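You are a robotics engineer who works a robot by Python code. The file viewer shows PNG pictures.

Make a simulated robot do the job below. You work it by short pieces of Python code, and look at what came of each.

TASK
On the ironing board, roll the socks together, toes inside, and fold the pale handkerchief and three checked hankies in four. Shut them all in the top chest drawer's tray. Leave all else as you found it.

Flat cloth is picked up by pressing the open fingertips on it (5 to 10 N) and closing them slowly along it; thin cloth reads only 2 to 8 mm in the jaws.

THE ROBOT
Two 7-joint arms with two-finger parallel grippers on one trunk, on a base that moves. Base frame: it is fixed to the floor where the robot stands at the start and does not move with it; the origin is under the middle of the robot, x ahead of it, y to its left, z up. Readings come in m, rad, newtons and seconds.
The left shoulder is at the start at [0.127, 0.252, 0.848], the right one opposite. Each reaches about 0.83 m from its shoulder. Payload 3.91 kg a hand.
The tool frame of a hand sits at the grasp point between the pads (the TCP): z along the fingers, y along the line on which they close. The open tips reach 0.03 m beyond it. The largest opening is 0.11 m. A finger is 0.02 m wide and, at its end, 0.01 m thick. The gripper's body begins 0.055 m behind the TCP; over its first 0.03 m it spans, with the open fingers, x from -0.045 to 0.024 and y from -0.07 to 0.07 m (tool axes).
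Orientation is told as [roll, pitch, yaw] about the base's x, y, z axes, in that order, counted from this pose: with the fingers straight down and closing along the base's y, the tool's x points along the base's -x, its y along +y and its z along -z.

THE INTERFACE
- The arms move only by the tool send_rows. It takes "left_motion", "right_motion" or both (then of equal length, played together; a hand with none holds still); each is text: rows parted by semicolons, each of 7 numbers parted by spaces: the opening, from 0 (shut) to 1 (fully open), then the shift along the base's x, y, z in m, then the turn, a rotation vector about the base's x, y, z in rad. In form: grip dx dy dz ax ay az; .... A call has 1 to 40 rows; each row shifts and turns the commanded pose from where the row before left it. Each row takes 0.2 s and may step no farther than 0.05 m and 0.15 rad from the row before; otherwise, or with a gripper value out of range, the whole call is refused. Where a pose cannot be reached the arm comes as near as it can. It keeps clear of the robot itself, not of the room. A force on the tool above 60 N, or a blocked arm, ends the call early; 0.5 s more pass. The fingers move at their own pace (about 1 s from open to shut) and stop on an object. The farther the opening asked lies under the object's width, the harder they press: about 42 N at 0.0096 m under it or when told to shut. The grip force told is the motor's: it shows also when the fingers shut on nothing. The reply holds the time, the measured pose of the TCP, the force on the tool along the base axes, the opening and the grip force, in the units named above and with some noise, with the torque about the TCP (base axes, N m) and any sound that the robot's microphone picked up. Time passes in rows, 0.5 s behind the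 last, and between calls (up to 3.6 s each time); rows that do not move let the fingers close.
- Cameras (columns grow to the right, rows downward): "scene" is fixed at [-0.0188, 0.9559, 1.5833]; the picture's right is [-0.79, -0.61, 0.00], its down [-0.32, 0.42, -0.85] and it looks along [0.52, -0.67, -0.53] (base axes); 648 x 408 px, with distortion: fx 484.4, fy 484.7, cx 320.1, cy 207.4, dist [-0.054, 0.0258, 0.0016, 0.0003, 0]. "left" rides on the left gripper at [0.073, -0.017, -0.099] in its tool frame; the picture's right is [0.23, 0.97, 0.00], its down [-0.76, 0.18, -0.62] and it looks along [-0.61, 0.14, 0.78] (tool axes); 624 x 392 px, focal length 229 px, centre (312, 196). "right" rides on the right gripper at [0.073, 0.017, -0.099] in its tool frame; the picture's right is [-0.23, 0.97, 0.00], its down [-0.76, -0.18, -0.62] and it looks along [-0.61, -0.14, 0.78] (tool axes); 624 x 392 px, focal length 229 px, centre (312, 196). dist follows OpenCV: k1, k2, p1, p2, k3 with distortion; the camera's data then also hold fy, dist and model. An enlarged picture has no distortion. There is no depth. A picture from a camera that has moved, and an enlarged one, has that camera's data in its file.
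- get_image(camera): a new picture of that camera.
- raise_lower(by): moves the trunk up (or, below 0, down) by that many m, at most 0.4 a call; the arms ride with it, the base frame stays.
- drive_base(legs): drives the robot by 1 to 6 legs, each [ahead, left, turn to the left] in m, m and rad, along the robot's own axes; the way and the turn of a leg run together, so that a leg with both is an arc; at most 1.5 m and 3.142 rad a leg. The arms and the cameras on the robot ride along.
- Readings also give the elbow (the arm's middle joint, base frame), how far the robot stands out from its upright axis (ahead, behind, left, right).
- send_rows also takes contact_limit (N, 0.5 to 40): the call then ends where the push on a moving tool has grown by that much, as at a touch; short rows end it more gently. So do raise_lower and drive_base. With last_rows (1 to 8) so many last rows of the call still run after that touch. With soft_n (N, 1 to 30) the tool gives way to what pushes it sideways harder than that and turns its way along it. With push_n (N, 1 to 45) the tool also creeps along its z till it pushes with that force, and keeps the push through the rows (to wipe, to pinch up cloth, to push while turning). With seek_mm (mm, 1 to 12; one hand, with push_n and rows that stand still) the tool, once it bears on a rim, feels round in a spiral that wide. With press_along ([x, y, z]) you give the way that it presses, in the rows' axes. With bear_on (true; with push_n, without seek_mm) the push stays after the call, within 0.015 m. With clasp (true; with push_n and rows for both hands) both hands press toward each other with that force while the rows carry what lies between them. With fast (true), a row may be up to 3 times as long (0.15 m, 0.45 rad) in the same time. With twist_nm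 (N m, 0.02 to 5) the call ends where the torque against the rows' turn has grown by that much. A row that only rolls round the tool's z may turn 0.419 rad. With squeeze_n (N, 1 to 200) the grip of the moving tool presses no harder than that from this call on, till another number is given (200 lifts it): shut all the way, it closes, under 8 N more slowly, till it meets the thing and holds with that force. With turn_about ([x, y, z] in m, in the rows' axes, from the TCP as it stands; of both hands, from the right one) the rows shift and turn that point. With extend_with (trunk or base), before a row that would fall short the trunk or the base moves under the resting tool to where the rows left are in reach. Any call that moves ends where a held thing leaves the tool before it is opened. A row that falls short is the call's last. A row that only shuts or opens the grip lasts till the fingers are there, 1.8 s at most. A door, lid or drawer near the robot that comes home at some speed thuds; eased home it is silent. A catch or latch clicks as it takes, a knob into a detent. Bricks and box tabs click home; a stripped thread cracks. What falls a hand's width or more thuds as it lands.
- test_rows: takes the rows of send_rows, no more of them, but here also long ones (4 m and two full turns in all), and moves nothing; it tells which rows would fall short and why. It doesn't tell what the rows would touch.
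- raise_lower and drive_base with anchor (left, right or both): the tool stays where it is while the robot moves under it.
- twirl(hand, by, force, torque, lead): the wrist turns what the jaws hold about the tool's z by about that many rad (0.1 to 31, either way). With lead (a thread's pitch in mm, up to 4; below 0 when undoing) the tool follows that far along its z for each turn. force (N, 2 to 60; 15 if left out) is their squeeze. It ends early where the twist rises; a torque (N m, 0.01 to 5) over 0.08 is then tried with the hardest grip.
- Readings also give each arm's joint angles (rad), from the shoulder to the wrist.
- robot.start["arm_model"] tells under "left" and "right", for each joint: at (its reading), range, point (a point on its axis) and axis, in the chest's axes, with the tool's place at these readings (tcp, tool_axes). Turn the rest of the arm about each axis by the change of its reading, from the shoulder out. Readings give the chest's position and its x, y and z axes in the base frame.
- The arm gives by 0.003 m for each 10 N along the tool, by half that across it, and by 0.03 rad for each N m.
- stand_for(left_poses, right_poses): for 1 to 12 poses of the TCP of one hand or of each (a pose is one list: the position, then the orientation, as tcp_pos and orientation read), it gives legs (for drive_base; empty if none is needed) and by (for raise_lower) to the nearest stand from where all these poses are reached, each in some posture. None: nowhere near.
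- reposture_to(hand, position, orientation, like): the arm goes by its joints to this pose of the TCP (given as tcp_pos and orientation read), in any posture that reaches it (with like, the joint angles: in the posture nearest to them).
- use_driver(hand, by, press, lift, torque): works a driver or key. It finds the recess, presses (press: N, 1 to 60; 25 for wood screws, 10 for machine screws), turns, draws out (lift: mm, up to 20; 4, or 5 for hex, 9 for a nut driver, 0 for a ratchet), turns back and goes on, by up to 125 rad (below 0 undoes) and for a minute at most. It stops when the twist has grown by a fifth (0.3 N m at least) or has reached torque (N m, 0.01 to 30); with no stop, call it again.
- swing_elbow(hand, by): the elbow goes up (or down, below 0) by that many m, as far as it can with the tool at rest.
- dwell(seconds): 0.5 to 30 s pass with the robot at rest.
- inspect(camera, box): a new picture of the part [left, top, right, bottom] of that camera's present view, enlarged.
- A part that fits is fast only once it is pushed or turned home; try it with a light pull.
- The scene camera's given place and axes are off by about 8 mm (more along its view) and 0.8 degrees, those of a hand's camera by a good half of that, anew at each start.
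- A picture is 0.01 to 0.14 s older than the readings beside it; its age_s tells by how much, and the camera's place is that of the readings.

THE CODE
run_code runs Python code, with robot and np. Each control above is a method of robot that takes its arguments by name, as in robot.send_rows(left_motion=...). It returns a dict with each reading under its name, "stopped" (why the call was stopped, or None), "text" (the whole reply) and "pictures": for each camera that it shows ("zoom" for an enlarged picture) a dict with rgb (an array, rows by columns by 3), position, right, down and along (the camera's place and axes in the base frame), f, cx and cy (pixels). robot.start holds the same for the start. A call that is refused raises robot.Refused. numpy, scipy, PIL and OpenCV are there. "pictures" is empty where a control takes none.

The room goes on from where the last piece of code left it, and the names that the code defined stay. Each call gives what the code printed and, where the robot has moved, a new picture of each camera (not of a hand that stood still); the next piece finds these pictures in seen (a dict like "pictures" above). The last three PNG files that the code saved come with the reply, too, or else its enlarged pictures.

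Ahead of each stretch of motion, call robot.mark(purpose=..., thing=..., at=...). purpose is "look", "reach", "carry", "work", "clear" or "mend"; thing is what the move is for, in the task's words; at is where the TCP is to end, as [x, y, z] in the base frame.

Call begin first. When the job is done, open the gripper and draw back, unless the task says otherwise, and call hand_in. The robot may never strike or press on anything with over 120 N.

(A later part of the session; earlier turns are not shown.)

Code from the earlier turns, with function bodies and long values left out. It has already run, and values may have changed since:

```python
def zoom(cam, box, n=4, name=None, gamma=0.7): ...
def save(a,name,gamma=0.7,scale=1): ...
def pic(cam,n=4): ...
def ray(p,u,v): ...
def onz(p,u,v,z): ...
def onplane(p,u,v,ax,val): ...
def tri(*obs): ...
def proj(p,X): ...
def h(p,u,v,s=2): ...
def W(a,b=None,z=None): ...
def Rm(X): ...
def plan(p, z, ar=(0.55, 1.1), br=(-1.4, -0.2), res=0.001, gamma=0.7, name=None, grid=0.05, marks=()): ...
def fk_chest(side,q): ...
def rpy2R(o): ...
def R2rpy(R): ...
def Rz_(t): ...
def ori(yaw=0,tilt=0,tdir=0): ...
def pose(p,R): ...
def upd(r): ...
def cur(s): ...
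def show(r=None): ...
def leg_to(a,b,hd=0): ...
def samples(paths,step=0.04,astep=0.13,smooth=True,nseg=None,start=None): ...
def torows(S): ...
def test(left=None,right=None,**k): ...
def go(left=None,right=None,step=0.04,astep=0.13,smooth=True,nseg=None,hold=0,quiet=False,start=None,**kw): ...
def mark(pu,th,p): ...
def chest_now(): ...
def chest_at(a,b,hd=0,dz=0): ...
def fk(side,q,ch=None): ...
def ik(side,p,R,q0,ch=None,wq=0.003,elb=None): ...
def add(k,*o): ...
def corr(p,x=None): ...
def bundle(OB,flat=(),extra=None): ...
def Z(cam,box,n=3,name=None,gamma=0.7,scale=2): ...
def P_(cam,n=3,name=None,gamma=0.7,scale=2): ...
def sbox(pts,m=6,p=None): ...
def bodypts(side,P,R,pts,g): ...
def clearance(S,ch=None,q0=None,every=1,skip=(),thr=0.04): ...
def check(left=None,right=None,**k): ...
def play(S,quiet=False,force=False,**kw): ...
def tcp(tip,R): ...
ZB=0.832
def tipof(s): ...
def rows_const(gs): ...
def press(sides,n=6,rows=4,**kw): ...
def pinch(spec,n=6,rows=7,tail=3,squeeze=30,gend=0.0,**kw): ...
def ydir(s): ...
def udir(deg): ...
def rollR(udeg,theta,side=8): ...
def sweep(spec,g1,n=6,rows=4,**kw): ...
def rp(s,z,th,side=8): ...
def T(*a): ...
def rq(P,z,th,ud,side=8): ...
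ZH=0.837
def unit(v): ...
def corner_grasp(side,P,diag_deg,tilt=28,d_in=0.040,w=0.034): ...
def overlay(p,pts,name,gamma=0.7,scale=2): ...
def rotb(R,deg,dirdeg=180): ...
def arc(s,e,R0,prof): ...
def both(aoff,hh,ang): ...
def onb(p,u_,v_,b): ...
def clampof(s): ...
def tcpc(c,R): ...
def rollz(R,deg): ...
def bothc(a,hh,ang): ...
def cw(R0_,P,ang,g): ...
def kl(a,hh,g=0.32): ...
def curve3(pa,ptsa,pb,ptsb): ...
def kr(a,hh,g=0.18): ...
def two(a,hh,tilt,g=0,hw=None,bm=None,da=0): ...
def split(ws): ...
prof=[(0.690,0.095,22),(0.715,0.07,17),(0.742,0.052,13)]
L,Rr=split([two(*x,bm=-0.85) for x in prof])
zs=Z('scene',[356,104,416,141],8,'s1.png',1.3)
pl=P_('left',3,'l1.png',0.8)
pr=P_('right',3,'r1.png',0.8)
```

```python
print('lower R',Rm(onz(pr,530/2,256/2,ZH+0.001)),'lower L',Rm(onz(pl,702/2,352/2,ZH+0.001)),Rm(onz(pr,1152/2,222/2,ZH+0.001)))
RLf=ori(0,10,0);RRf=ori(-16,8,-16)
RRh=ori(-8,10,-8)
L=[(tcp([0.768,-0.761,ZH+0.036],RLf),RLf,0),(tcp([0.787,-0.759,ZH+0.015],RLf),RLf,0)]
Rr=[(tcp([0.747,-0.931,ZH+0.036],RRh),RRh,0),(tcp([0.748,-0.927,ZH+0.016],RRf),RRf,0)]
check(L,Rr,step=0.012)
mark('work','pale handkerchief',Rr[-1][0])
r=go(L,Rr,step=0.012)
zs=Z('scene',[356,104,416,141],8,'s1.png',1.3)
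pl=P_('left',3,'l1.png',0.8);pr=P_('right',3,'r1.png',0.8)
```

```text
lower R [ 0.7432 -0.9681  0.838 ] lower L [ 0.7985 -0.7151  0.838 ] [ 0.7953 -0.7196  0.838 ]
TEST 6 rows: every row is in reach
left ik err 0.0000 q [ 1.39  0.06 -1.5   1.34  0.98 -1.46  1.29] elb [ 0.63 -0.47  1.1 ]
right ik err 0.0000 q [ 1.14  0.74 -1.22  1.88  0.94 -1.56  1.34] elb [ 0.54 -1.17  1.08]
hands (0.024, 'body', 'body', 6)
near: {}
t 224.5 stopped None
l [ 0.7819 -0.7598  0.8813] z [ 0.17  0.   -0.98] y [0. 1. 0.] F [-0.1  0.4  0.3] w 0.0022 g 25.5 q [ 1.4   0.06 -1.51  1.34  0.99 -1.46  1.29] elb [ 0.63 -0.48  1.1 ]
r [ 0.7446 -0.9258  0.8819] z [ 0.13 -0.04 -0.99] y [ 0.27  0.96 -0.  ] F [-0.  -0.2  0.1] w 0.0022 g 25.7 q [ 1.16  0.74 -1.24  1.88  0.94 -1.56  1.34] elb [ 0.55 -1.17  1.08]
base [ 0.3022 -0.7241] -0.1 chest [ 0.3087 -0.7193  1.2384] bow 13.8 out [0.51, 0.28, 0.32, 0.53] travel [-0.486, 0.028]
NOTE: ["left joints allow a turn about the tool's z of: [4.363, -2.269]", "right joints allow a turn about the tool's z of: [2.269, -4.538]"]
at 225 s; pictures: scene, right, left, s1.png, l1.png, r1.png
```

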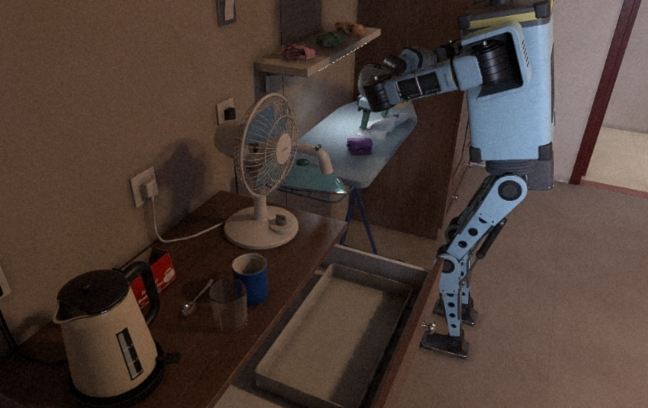

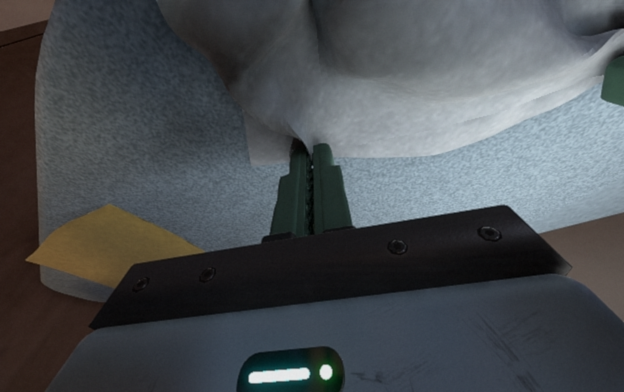

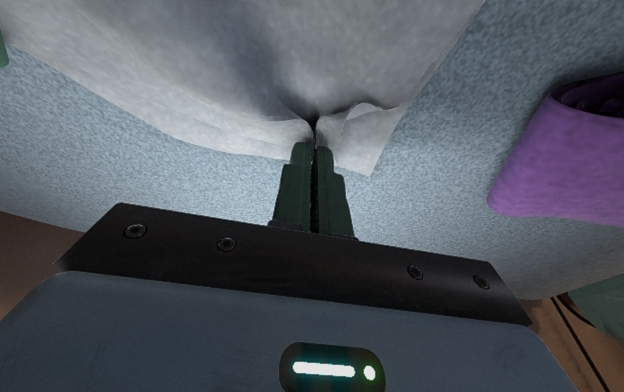

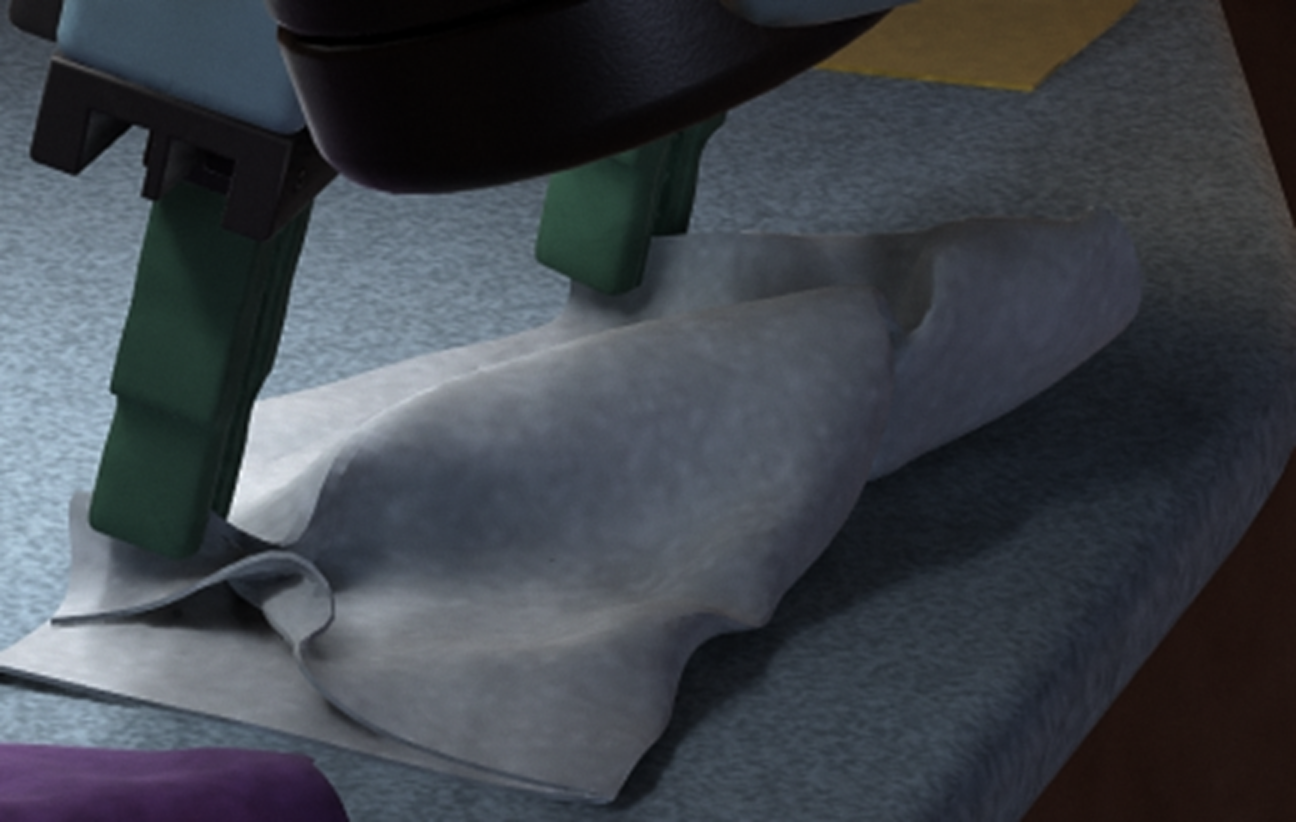

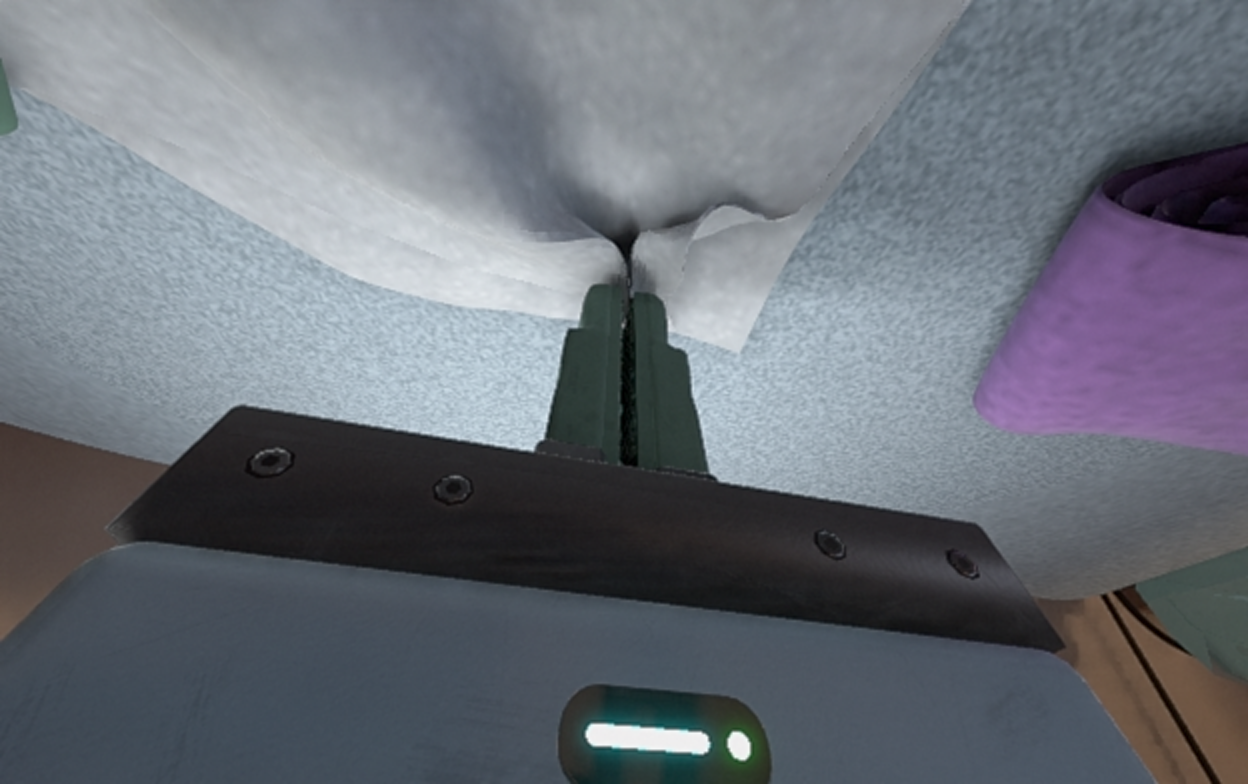

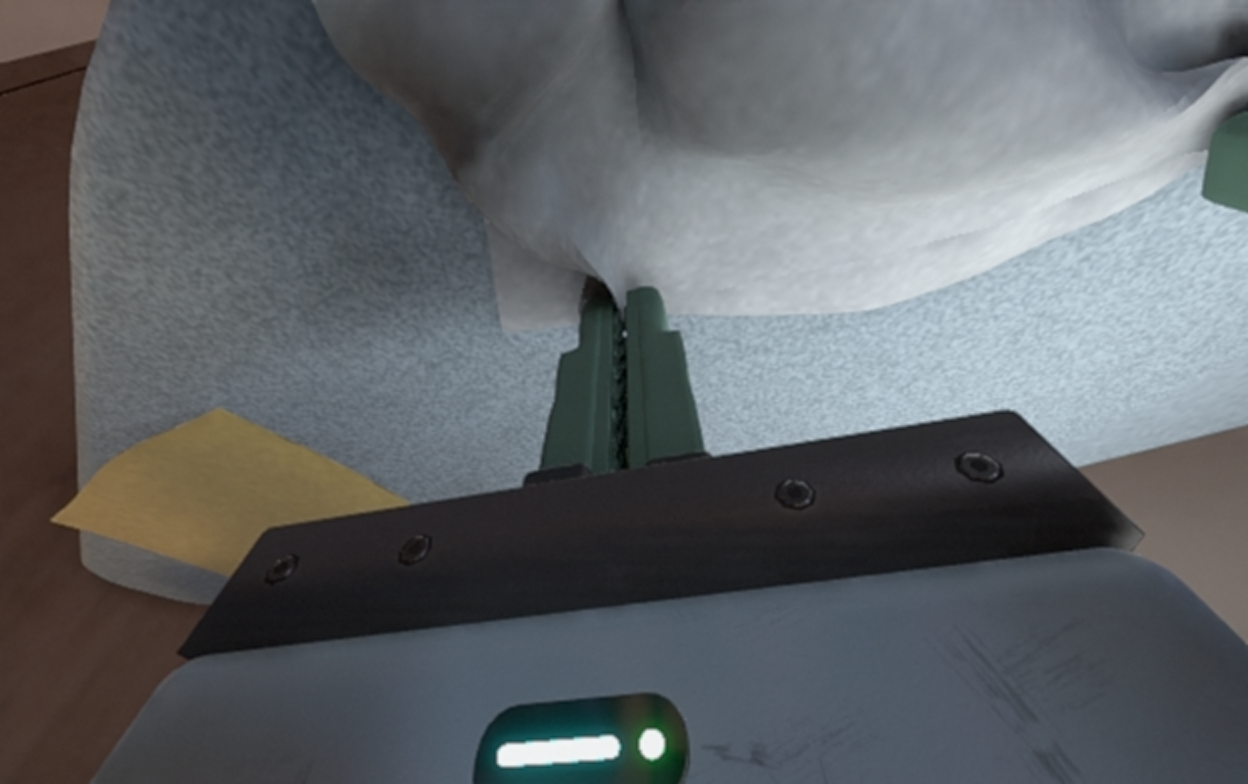

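```python
RU=ori(0,20,0)
L=[(tcp([0.787,-0.759,ZH+0.017],RLf),RLf,0.25),(tcp([0.78,-0.755,ZH+0.05],RLf),RLf,0.3),(tcp([0.745,-0.735,ZH+0.115],ori(0,14,0)),ori(0,14,0),0.3)]
Rr=[(tcp([0.748,-0.927,ZH+0.018],RRf),RRf,0.25),(tcp([0.745,-0.93,ZH+0.05],RRf),RRf,0.3),(tcp([0.725,-0.935,ZH+0.115],ori(-8,10,-8)),ori(-8,10,-8),0.3)]
mark('clear','pale handkerchief',Rr[-1][0])
r=go(L,Rr,nseg=[3,2,3],squeeze_n=200)
zs=Z('scene',[356,104,416,141],8,'s1.png',1.3)
pl=P_('left',3,'l1.png',0.9);pr=P_('right',3,'r1.png',0.9)
```

```text
t 226.9 stopped None
l [ 0.7382 -0.7347  0.9806] z [ 0.25 -0.   -0.97] y [-0.  1. -0.] F [-0.1  0.2  0.2] w 0.0333 g 0.1 q [ 1.51  0.2  -1.44  1.75  1.04 -1.67  1.49] elb [ 0.64 -0.43  1.14]
r [ 0.7199 -0.9352  0.982 ] z [ 0.18 -0.03 -0.98] y [0.14 0.99 0.  ] F [ 0.1 -0.1  0.3] w 0.033 g 0.1 q [ 1.27  0.84 -1.13  2.12  1.1  -1.72  1.3 ] elb [ 0.55 -1.2   1.12]
base [ 0.3022 -0.7242] -0.1 chest [ 0.3095 -0.7198  1.2378] bow 13.9 out [0.46, 0.28, 0.34, 0.56] travel [-0.486, 0.028]
NOTE: ["left joints allow a turn about the tool's z of: [4.538, -1.745]", "right joints allow a turn about the tool's z of: [1.92, -4.363]"]
at 227 s; pictures: scene, right, left, s1.png, l1.png, r1.png
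```

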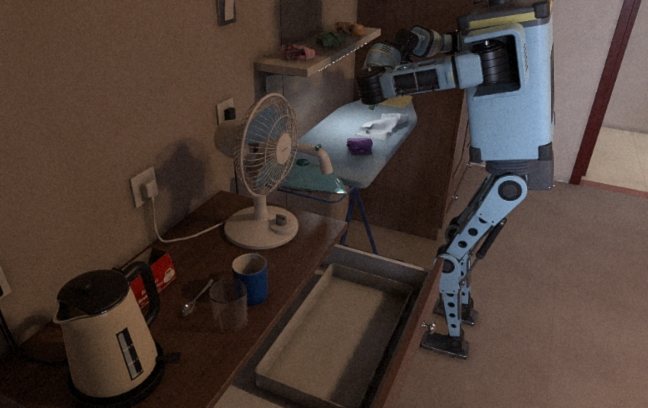

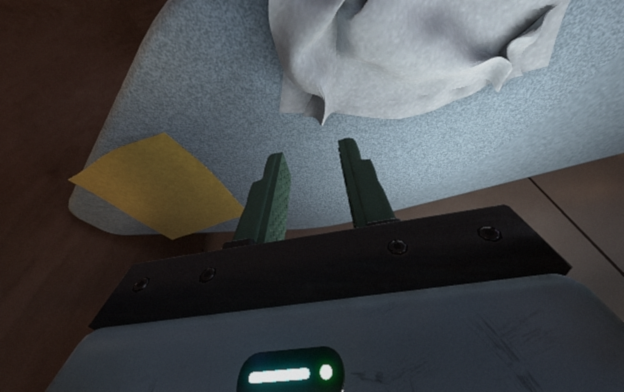

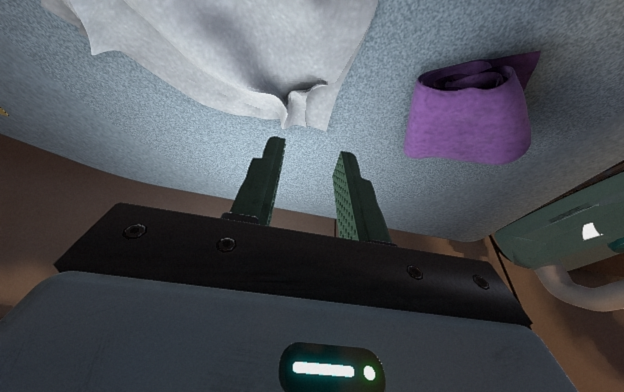

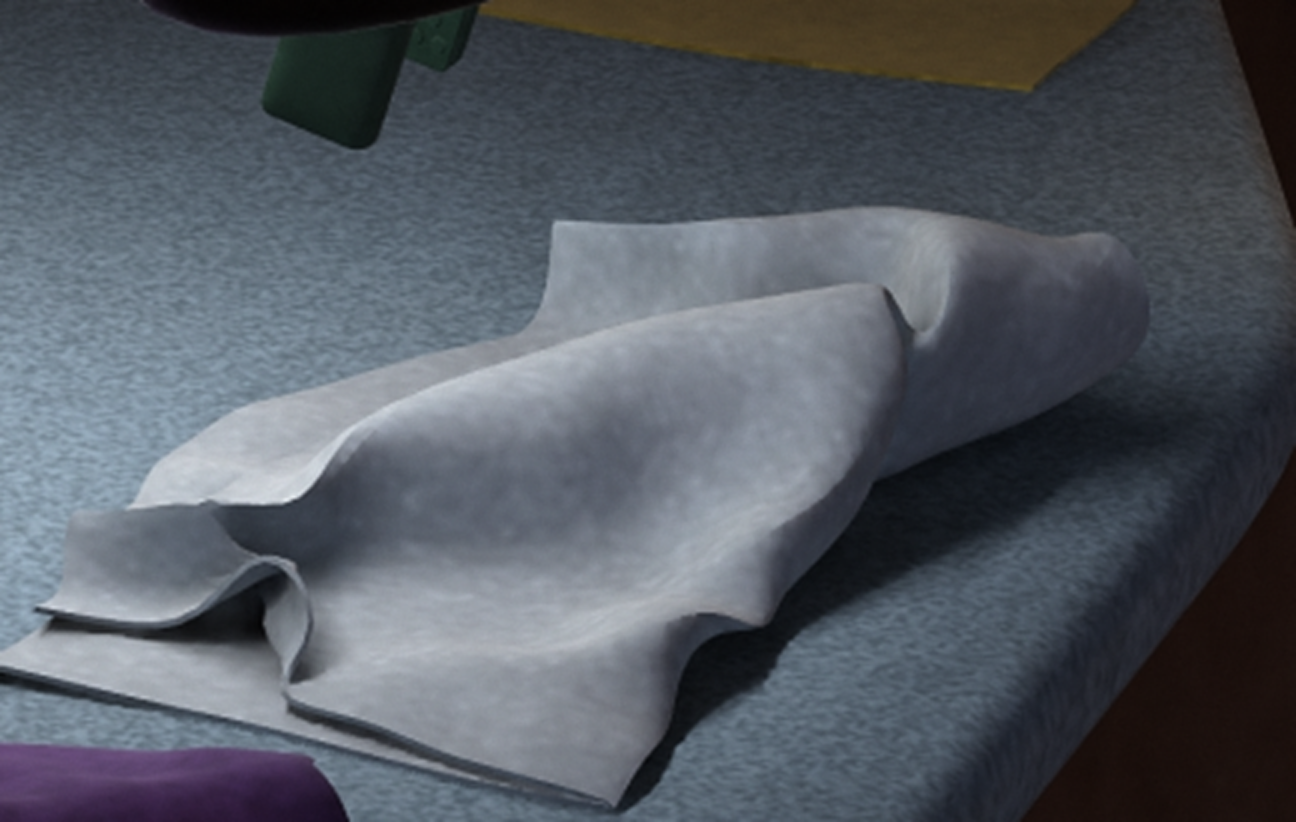

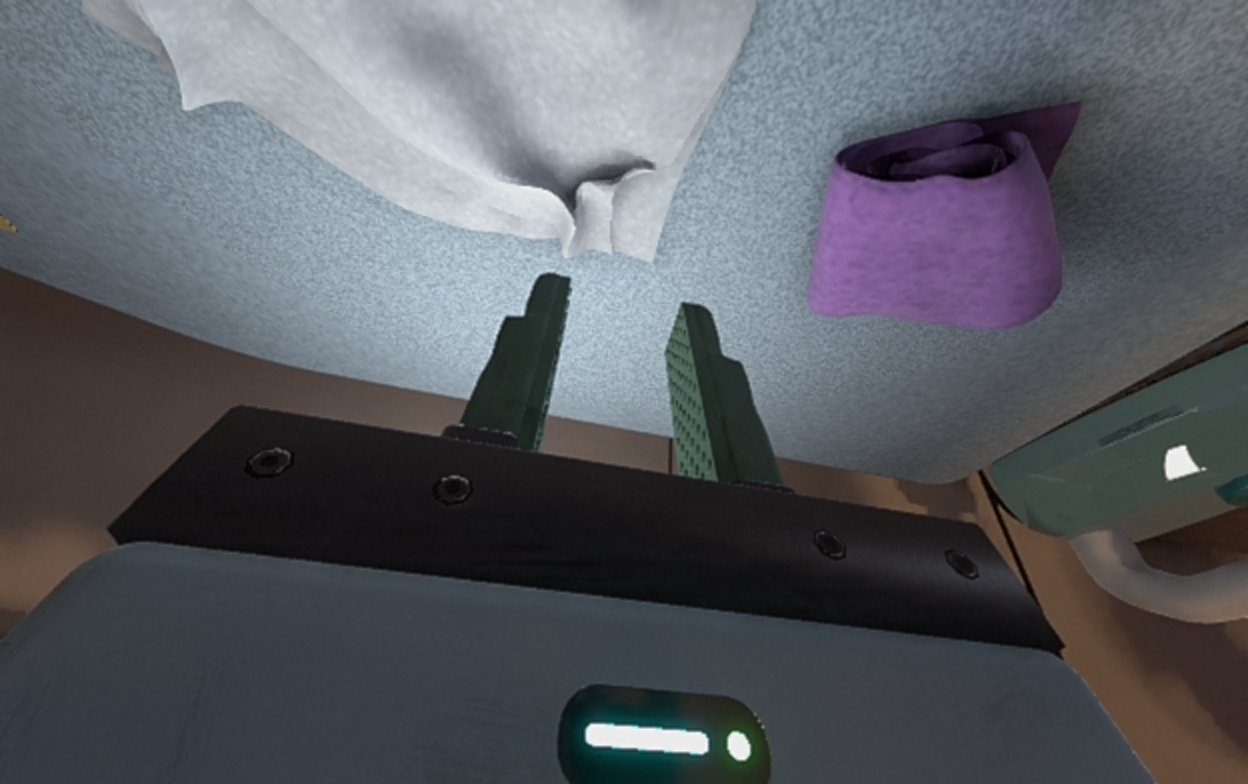

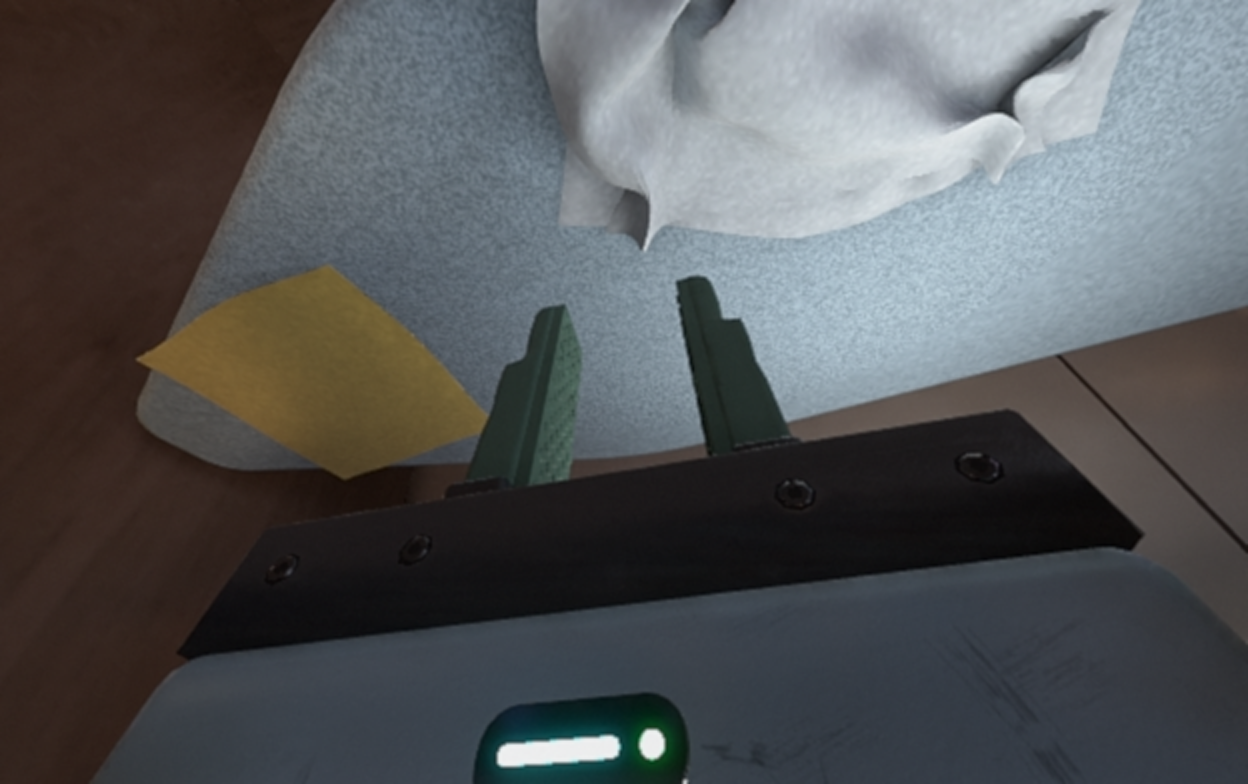

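```python
print('lowR',Rm(onz(pr,560/2,224/2,ZH+0.001)),'lowL',Rm(onz(pl,654/2,262/2,ZH+0.001)))
print('ridgeR apex',T(h(pr,645,248),h(pl,184,108),h(zs,555,222)))
print('ridgeL apex',T(h(pr,997,183),h(pl,568,258),h(zs,72,515)))
print('topL corner',T(h(pl,611,251),h(zs,38,609)))
print('foldL',Rm(onz(zs,615/2,805/2,ZB+0.002)))
for q in [(765,622),(875,482),(1090,390)]: print('fold',Rm(onz(zs,q[0]/2,q[1]/2,ZB+0.004)))
for hh in (0.02,0.03,0.04): print(hh,'dome',Rm(onz(zs,880/2,286/2,ZB+hh)),'loopR',Rm(onz(zs,1110/2,235/2,ZB+hh)))
a=plan(pr,ZH+0.008,(0.6,0.86),(-1.05,-0.68),0.0005,1.0,'r1.png',0.05)
a=plan(pl,ZH+0.008,(0.6,0.86),(-1.05,-0.68),0.0005,1.0,'l1.png',0.05)
```

```text
lowR [ 0.7409 -0.9694  0.838 ] lowL [ 0.8017 -0.7125  0.838 ]
ridgeR apex (array([ 0.7639, -0.9313,  0.8543]), [0.0024, 0.0047, 0.0023])
ridgeL apex (array([ 0.7998, -0.7617,  0.849 ]), [0.0016, 0.0035, 0.002])
topL corner (array([ 0.7971, -0.7386,  0.8399]), [0.002, 0.002])
foldL [ 0.6753 -0.7105  0.834 ]
fold [ 0.6752 -0.7972  0.836 ]
fold [ 0.677  -0.8715  0.836 ]
fold [ 0.6533 -0.9349  0.836 ]
0.02 dome [ 0.6951 -0.9293  0.852 ] loopR [ 0.6627 -0.9756  0.852 ]
0.03 dome [ 0.6883 -0.9036  0.862 ] loopR [ 0.6562 -0.9493  0.862 ]
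0.04 dome [ 0.6814 -0.8779  0.872 ] loopR [ 0.6498 -0.923   0.872 ]
at 227 s; pictures: r1.png, l1.png
```

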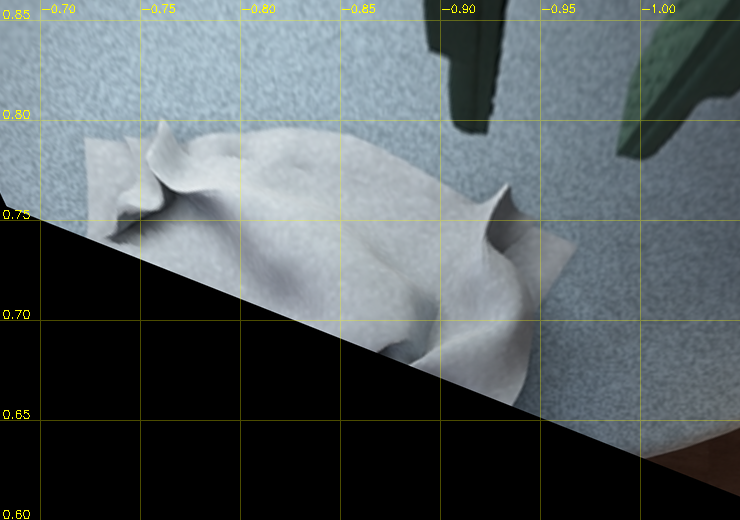

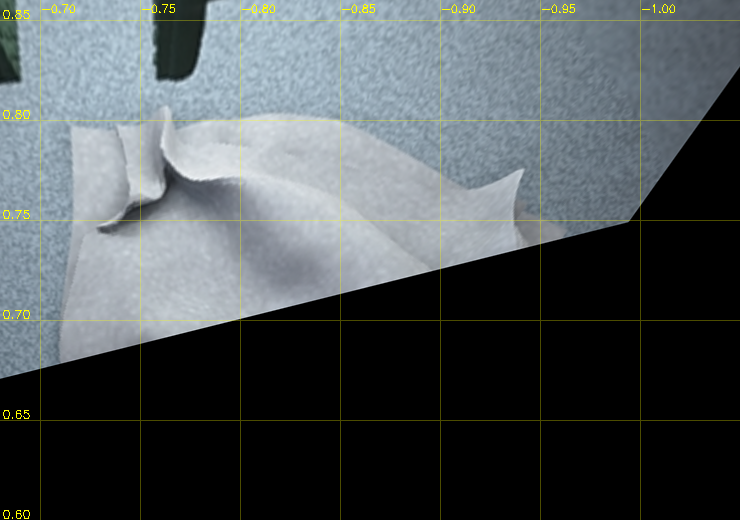

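```python
RL_=ori(0,3,0);RR_=ori(-20,3,0)
L=[(tcp([0.70,-0.729,ZH+0.05],RL_),RL_,0.03),(tcp([0.693,-0.728,ZH+0.006],RL_),RL_,0.03)]
Rr=[(tcp([0.676,-0.919,ZH+0.055],RR_),RR_,0.03),(tcp([0.669,-0.917,ZH+0.007],RR_),RR_,0.03)]
check(L,Rr,step=[0.03,0.015])
mark('work','pale handkerchief',Rr[-1][0])
r=go(L,Rr,step=[0.03,0.015],quiet=True)
r=press(['left','right'],4,3)
zs=Z('scene',[356,104,416,141],8,'s1.png',1.3)
pl=P_('left',3,'l1.png',0.9);pr=P_('right',3,'r1.png',0.9)
```

```text
TEST 7 rows: every row is in reach
left ik err 0.0000 q [ 1.33  0.21 -1.53  1.69  1.04 -1.56  1.46] elb [ 0.62 -0.43  1.08]
right ik err 0.0000 q [ 1.05  0.81 -1.22  2.09  0.96 -1.59  1.53] elb [ 0.52 -1.19  1.07]
hands (0.045, 'body', 'body', 6)
near: {}
t 230.0 stopped None
l [ 0.691  -0.728   0.8697] z [ 0.05  0.   -1.  ] y [0. 1. 0.] F [0.1 0.7 3.4] w 0.0032 g 0.0 q [ 1.32  0.21 -1.53  1.68  1.03 -1.55  1.46] elb [ 0.62 -0.43  1.08]
r [ 0.6676 -0.9165  0.8729] z [ 0.05  0.   -1.  ] y [0.34 0.94 0.02] F [ 0.2 -1.1  3.7] w 0.0032 g 1.2 q [ 1.05  0.81 -1.23  2.08  0.97 -1.59  1.53] elb [ 0.52 -1.19  1.07]
base [ 0.3022 -0.7241] -0.1 chest [ 0.3086 -0.7197  1.2378] bow 13.9 out [0.43, 0.28, 0.34, 0.54] travel [-0.486, 0.028]
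NOTE: ["left joints allow a turn about the tool's z of: [4.538, -2.094]", "right joints allow a turn about the tool's z of: [1.92, -4.712]"]
{'left': array([ 0.6926, -0.7279,  0.8397]), 'right': array([ 0.6689, -0.9164,  0.8429])}
at 230 s; pictures: scene, right, left, s1.png, l1.png, r1.png
```

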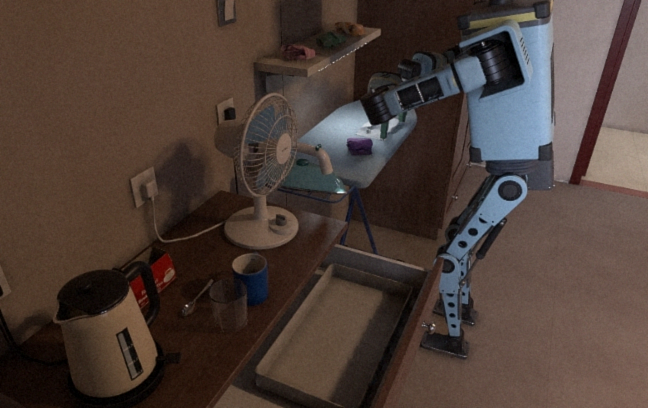

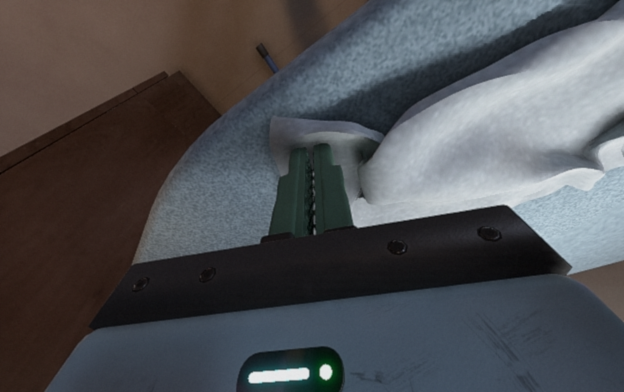

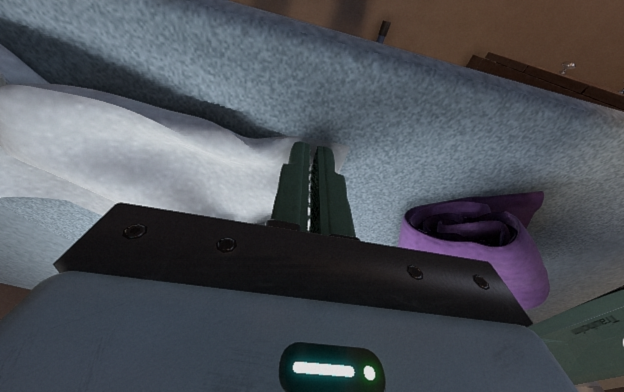

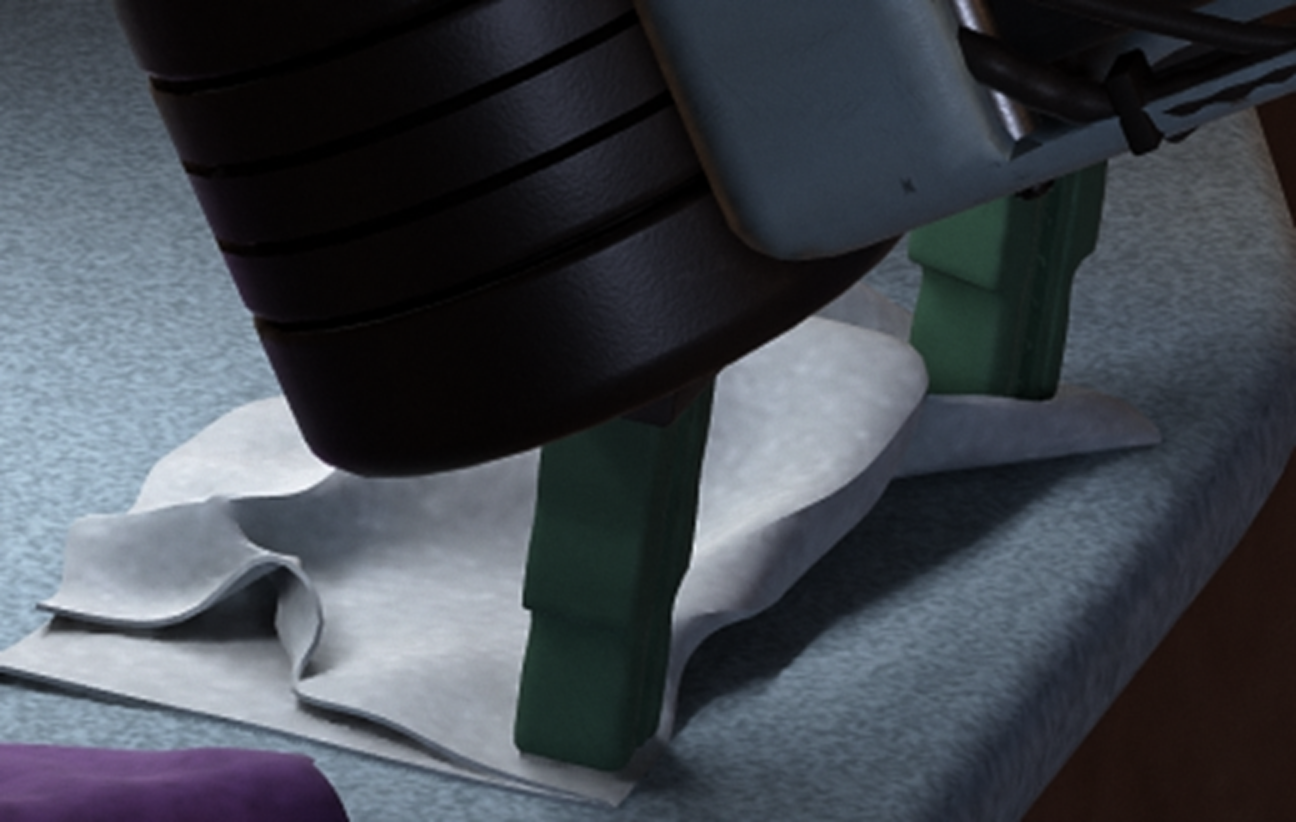

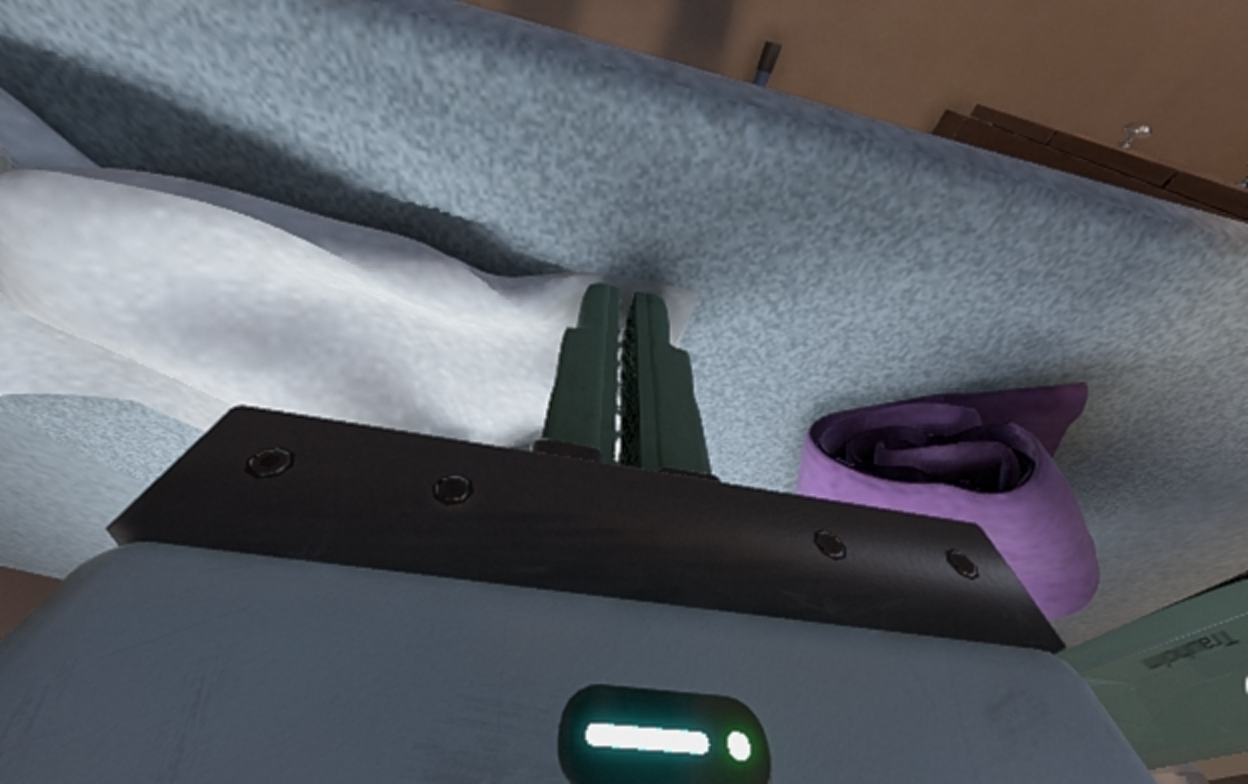

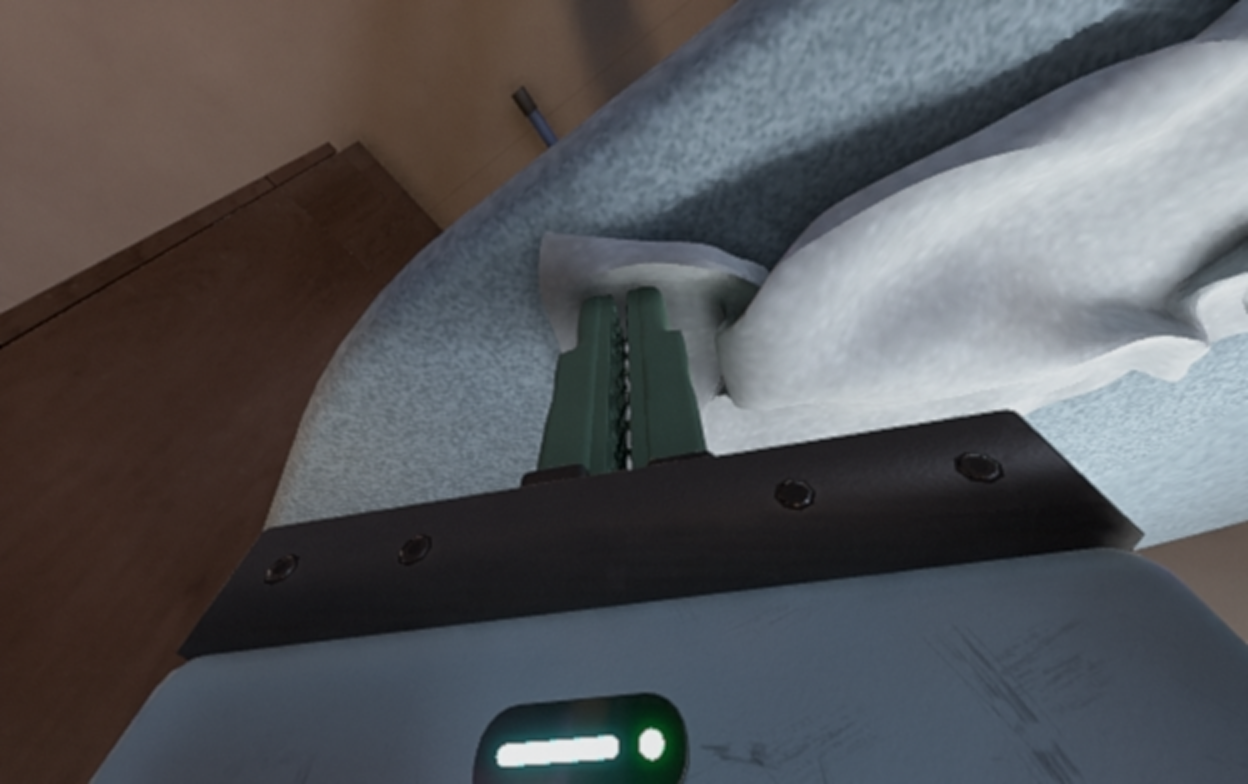

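```python
tl,tr=tipof('left'),tipof('right')
R2=ori(-3,3,0)
L=[(tcp(tl+[0,0.002,0],RL_),RL_,0.03)]
Rr=[(tcp(tr+[0.022,-0.048,0],R2),R2,0.03)]
mark('work','pale handkerchief',Rr[-1][0])
r=go(L,Rr,step=0.008,push_n=4,press_along=[0,0,-1])
print(tipof('left'),tipof('right'))
zs=Z('scene',[356,104,416,141],8,'s1.png',1.3)
pl=P_('left',3,'l1.png',0.9);pr=P_('right',3,'r1.png',0.9)
```

```text
t 231.8 stopped None
l [ 0.6909 -0.7275  0.8696] z [ 0.05 -0.   -1.  ] y [ 0.  1. -0.] F [ 0.1 -1.8  4.4] w 0.0032 g 0.2 q [ 1.32  0.21 -1.53  1.68  1.03 -1.55  1.46] elb [ 0.62 -0.43  1.08]
r [ 0.6884 -0.9636  0.8699] z [ 0.05  0.   -1.  ] y [0.05 1.   0.  ] F [-0.5  2.5  3.5] w 0.0029 g 0.1 q [ 1.08  0.92 -1.24  2.02  1.03 -1.49  1.11] elb [ 0.5  -1.22  1.09]
base [ 0.3022 -0.7241] -0.1 chest [ 0.3085 -0.7196  1.2378] bow 13.9 out [0.43, 0.28, 0.34, 0.57] travel [-0.486, 0.028]
NOTE: ["left joints allow a turn about the tool's z of: [4.538, -2.094]", "right joints allow a turn about the tool's z of: [2.443, -4.189]"]
[ 0.6924 -0.7275  0.8396] [ 0.6899 -0.9636  0.8399]
at 232 s; pictures: scene, right, s1.png, l1.png, r1.png
```

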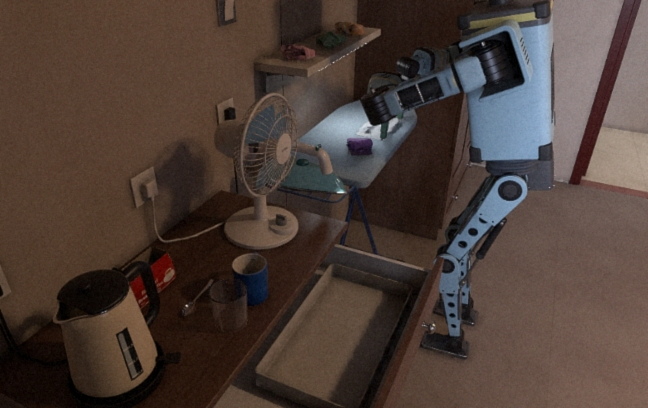

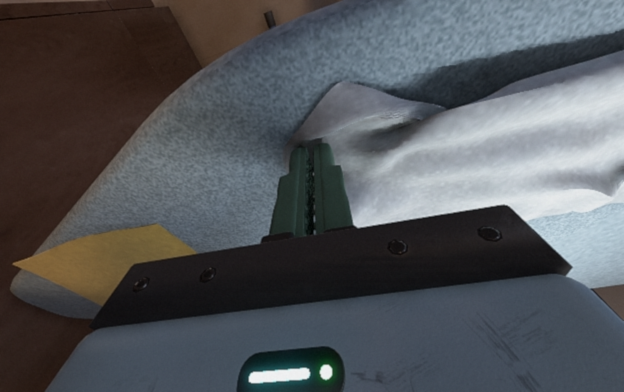

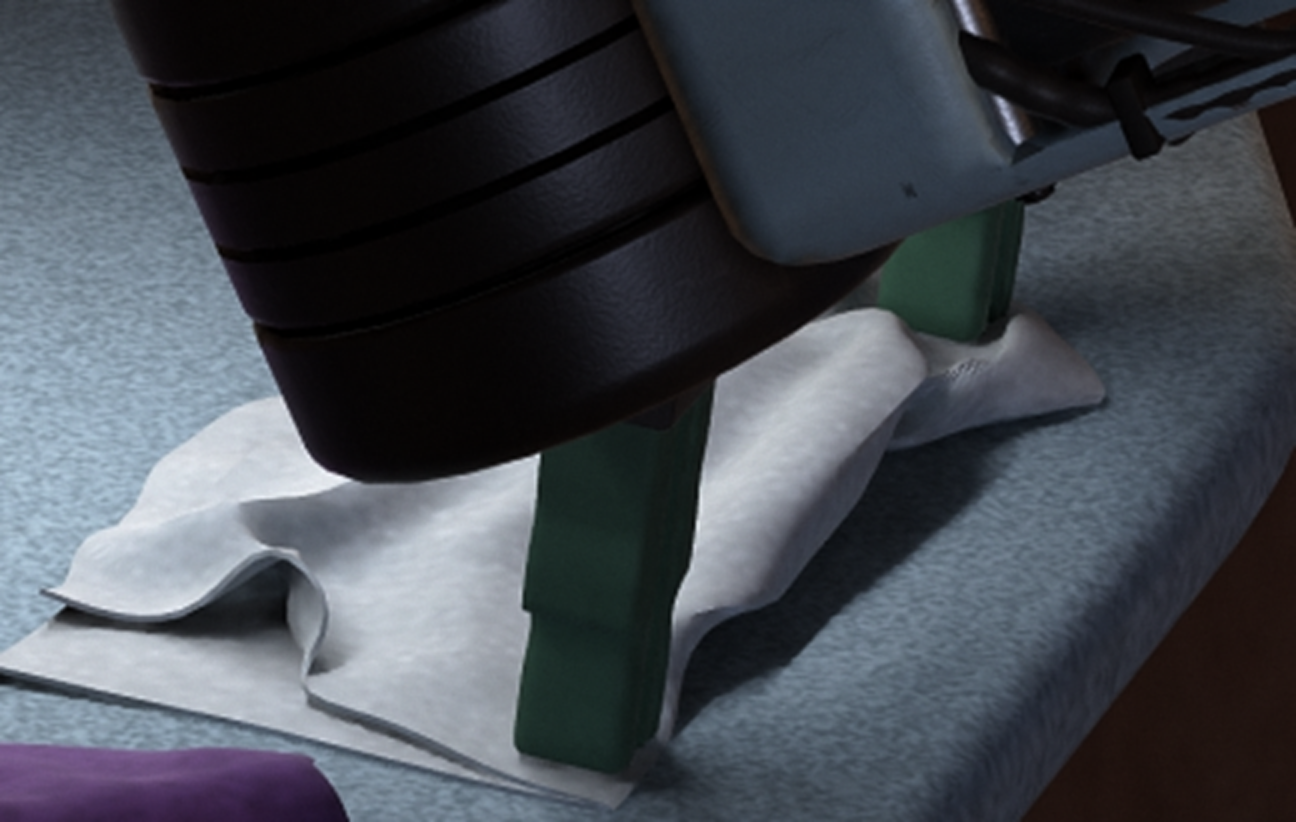

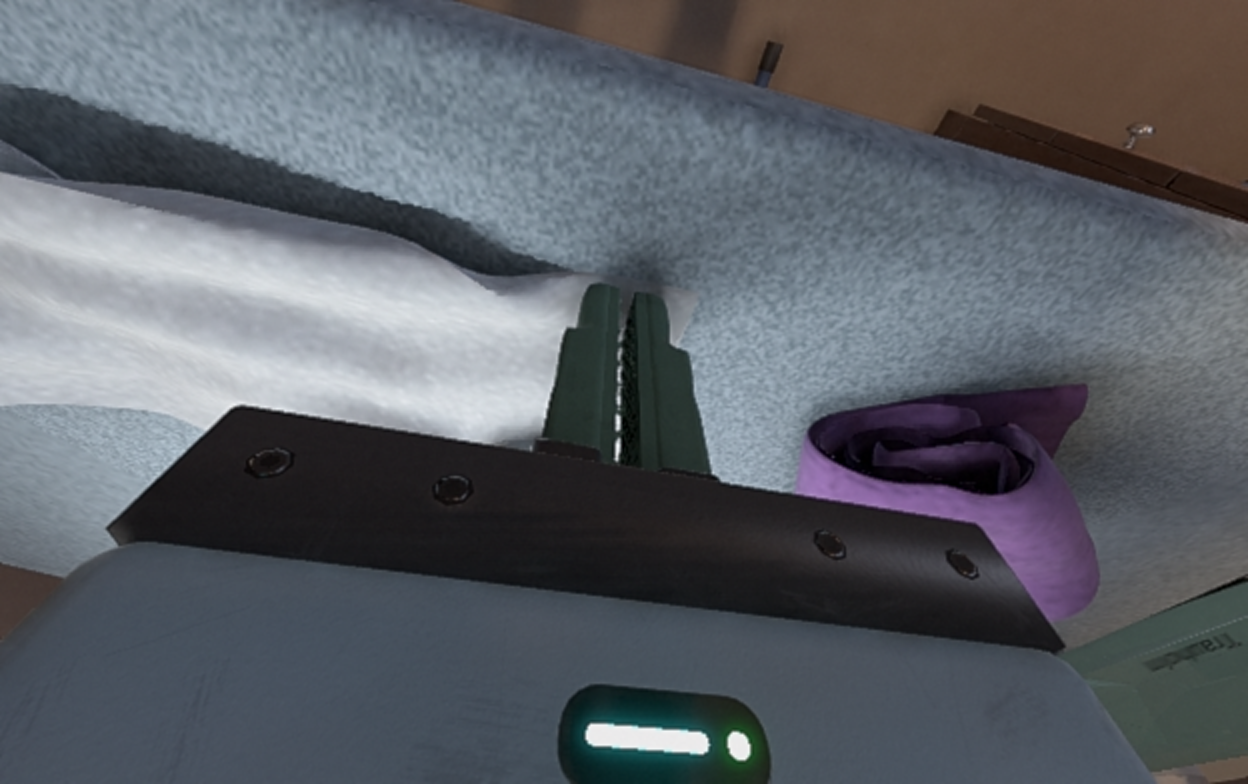

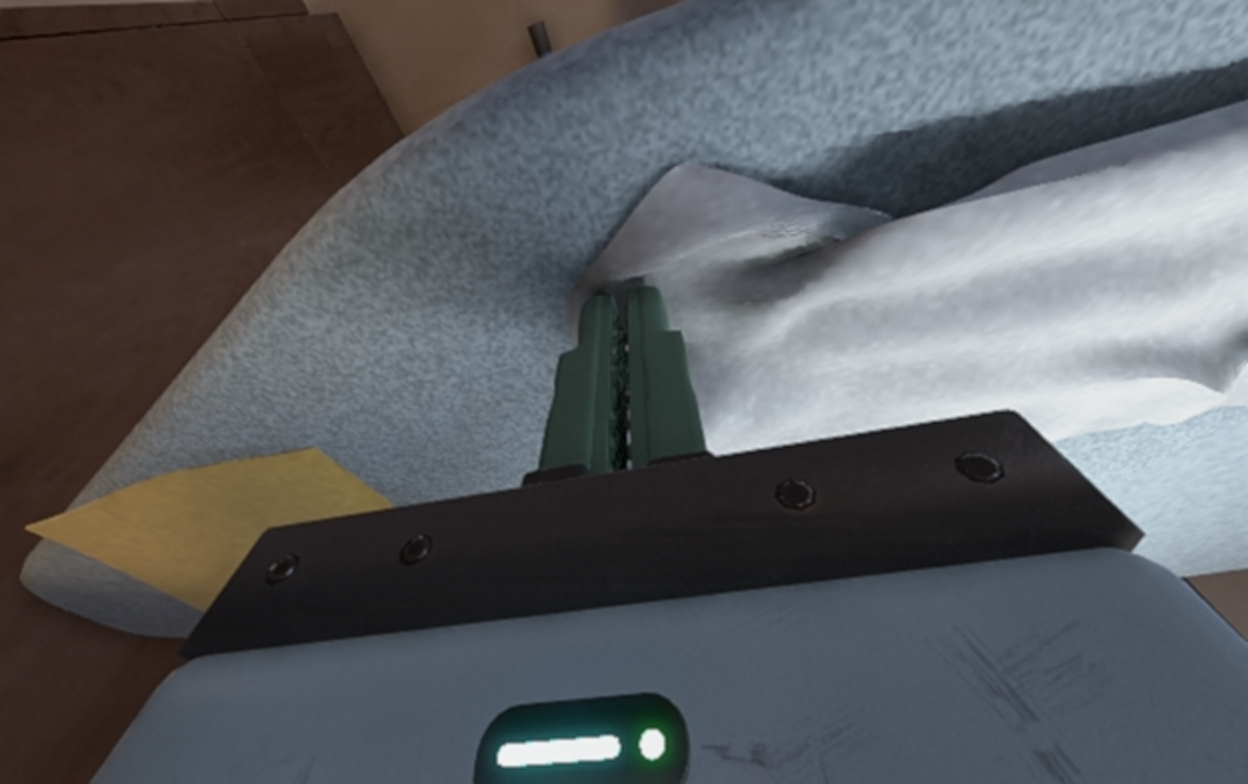

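```python
RU=ori(0,3,0)
L=[(tcp([0.692,-0.725,ZH+0.04],RL_),RL_,0.1),(tcp([0.715,-0.655,ZH+0.14],ori(-15,6,-40)),ori(-15,6,-40),0.3)]
Rr=[(tcp([0.69,-0.962,ZH+0.04],R2),R2,0.1),(tcp([0.70,-0.86,ZH+0.125],RU),RU,0.6)]
check(L,Rr)
mark('reach','pale handkerchief',Rr[-1][0])
r=go(L,Rr,step=0.03)
zs=Z('scene',[356,104,416,141],8,'s1.png',1.3)
pl=P_('left',3,'l1.png',0.9);pr=P_('right',3,'r1.png',0.9)
```

```text
TEST 5 rows: every row is in reach
left ik err 0.0000 q [ 1.51  0.46 -1.35  1.95  1.28 -1.67  1.16] elb [ 0.63 -0.34  1.15]
right ik err 0.0000 q [ 1.34  0.63 -1.18  2.07  1.22 -1.81  1.31] elb [ 0.59 -1.14  1.11]
hands (0.065, 'body', 'body', 6)
near: {}
t 233.9 stopped None
l [ 0.7128 -0.6523  1.0058] z [ 0.07 -0.07 -1.  ] y [ 0.26  0.97 -0.04] F [0.1 0.4 0.4] w 0.0333 g 0.1 q [ 1.51  0.47 -1.35  1.94  1.29 -1.67  1.16] elb [ 0.62 -0.34  1.15]
r [ 0.6993 -0.8615  0.9915] z [ 0.05  0.   -1.  ] y [0. 1. 0.] F [-0.  -0.2  0.4] w 0.0666 g 0.1 q [ 1.38  0.64 -1.23  2.06  1.24 -1.77  1.33] elb [ 0.59 -1.15  1.12]
base [ 0.3021 -0.7242] -0.1 chest [ 0.3086 -0.7206  1.2379] bow 13.9 out [0.45, 0.28, 0.44, 0.5] travel [-0.486, 0.028]
NOTE: ["left joints allow a turn about the tool's z of: [4.189, -1.92]", "right joints allow a turn about the tool's z of: [1.745, -4.363]"]
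at 234 s; pictures: scene, right, left, s1.png, l1.png, r1.png
```

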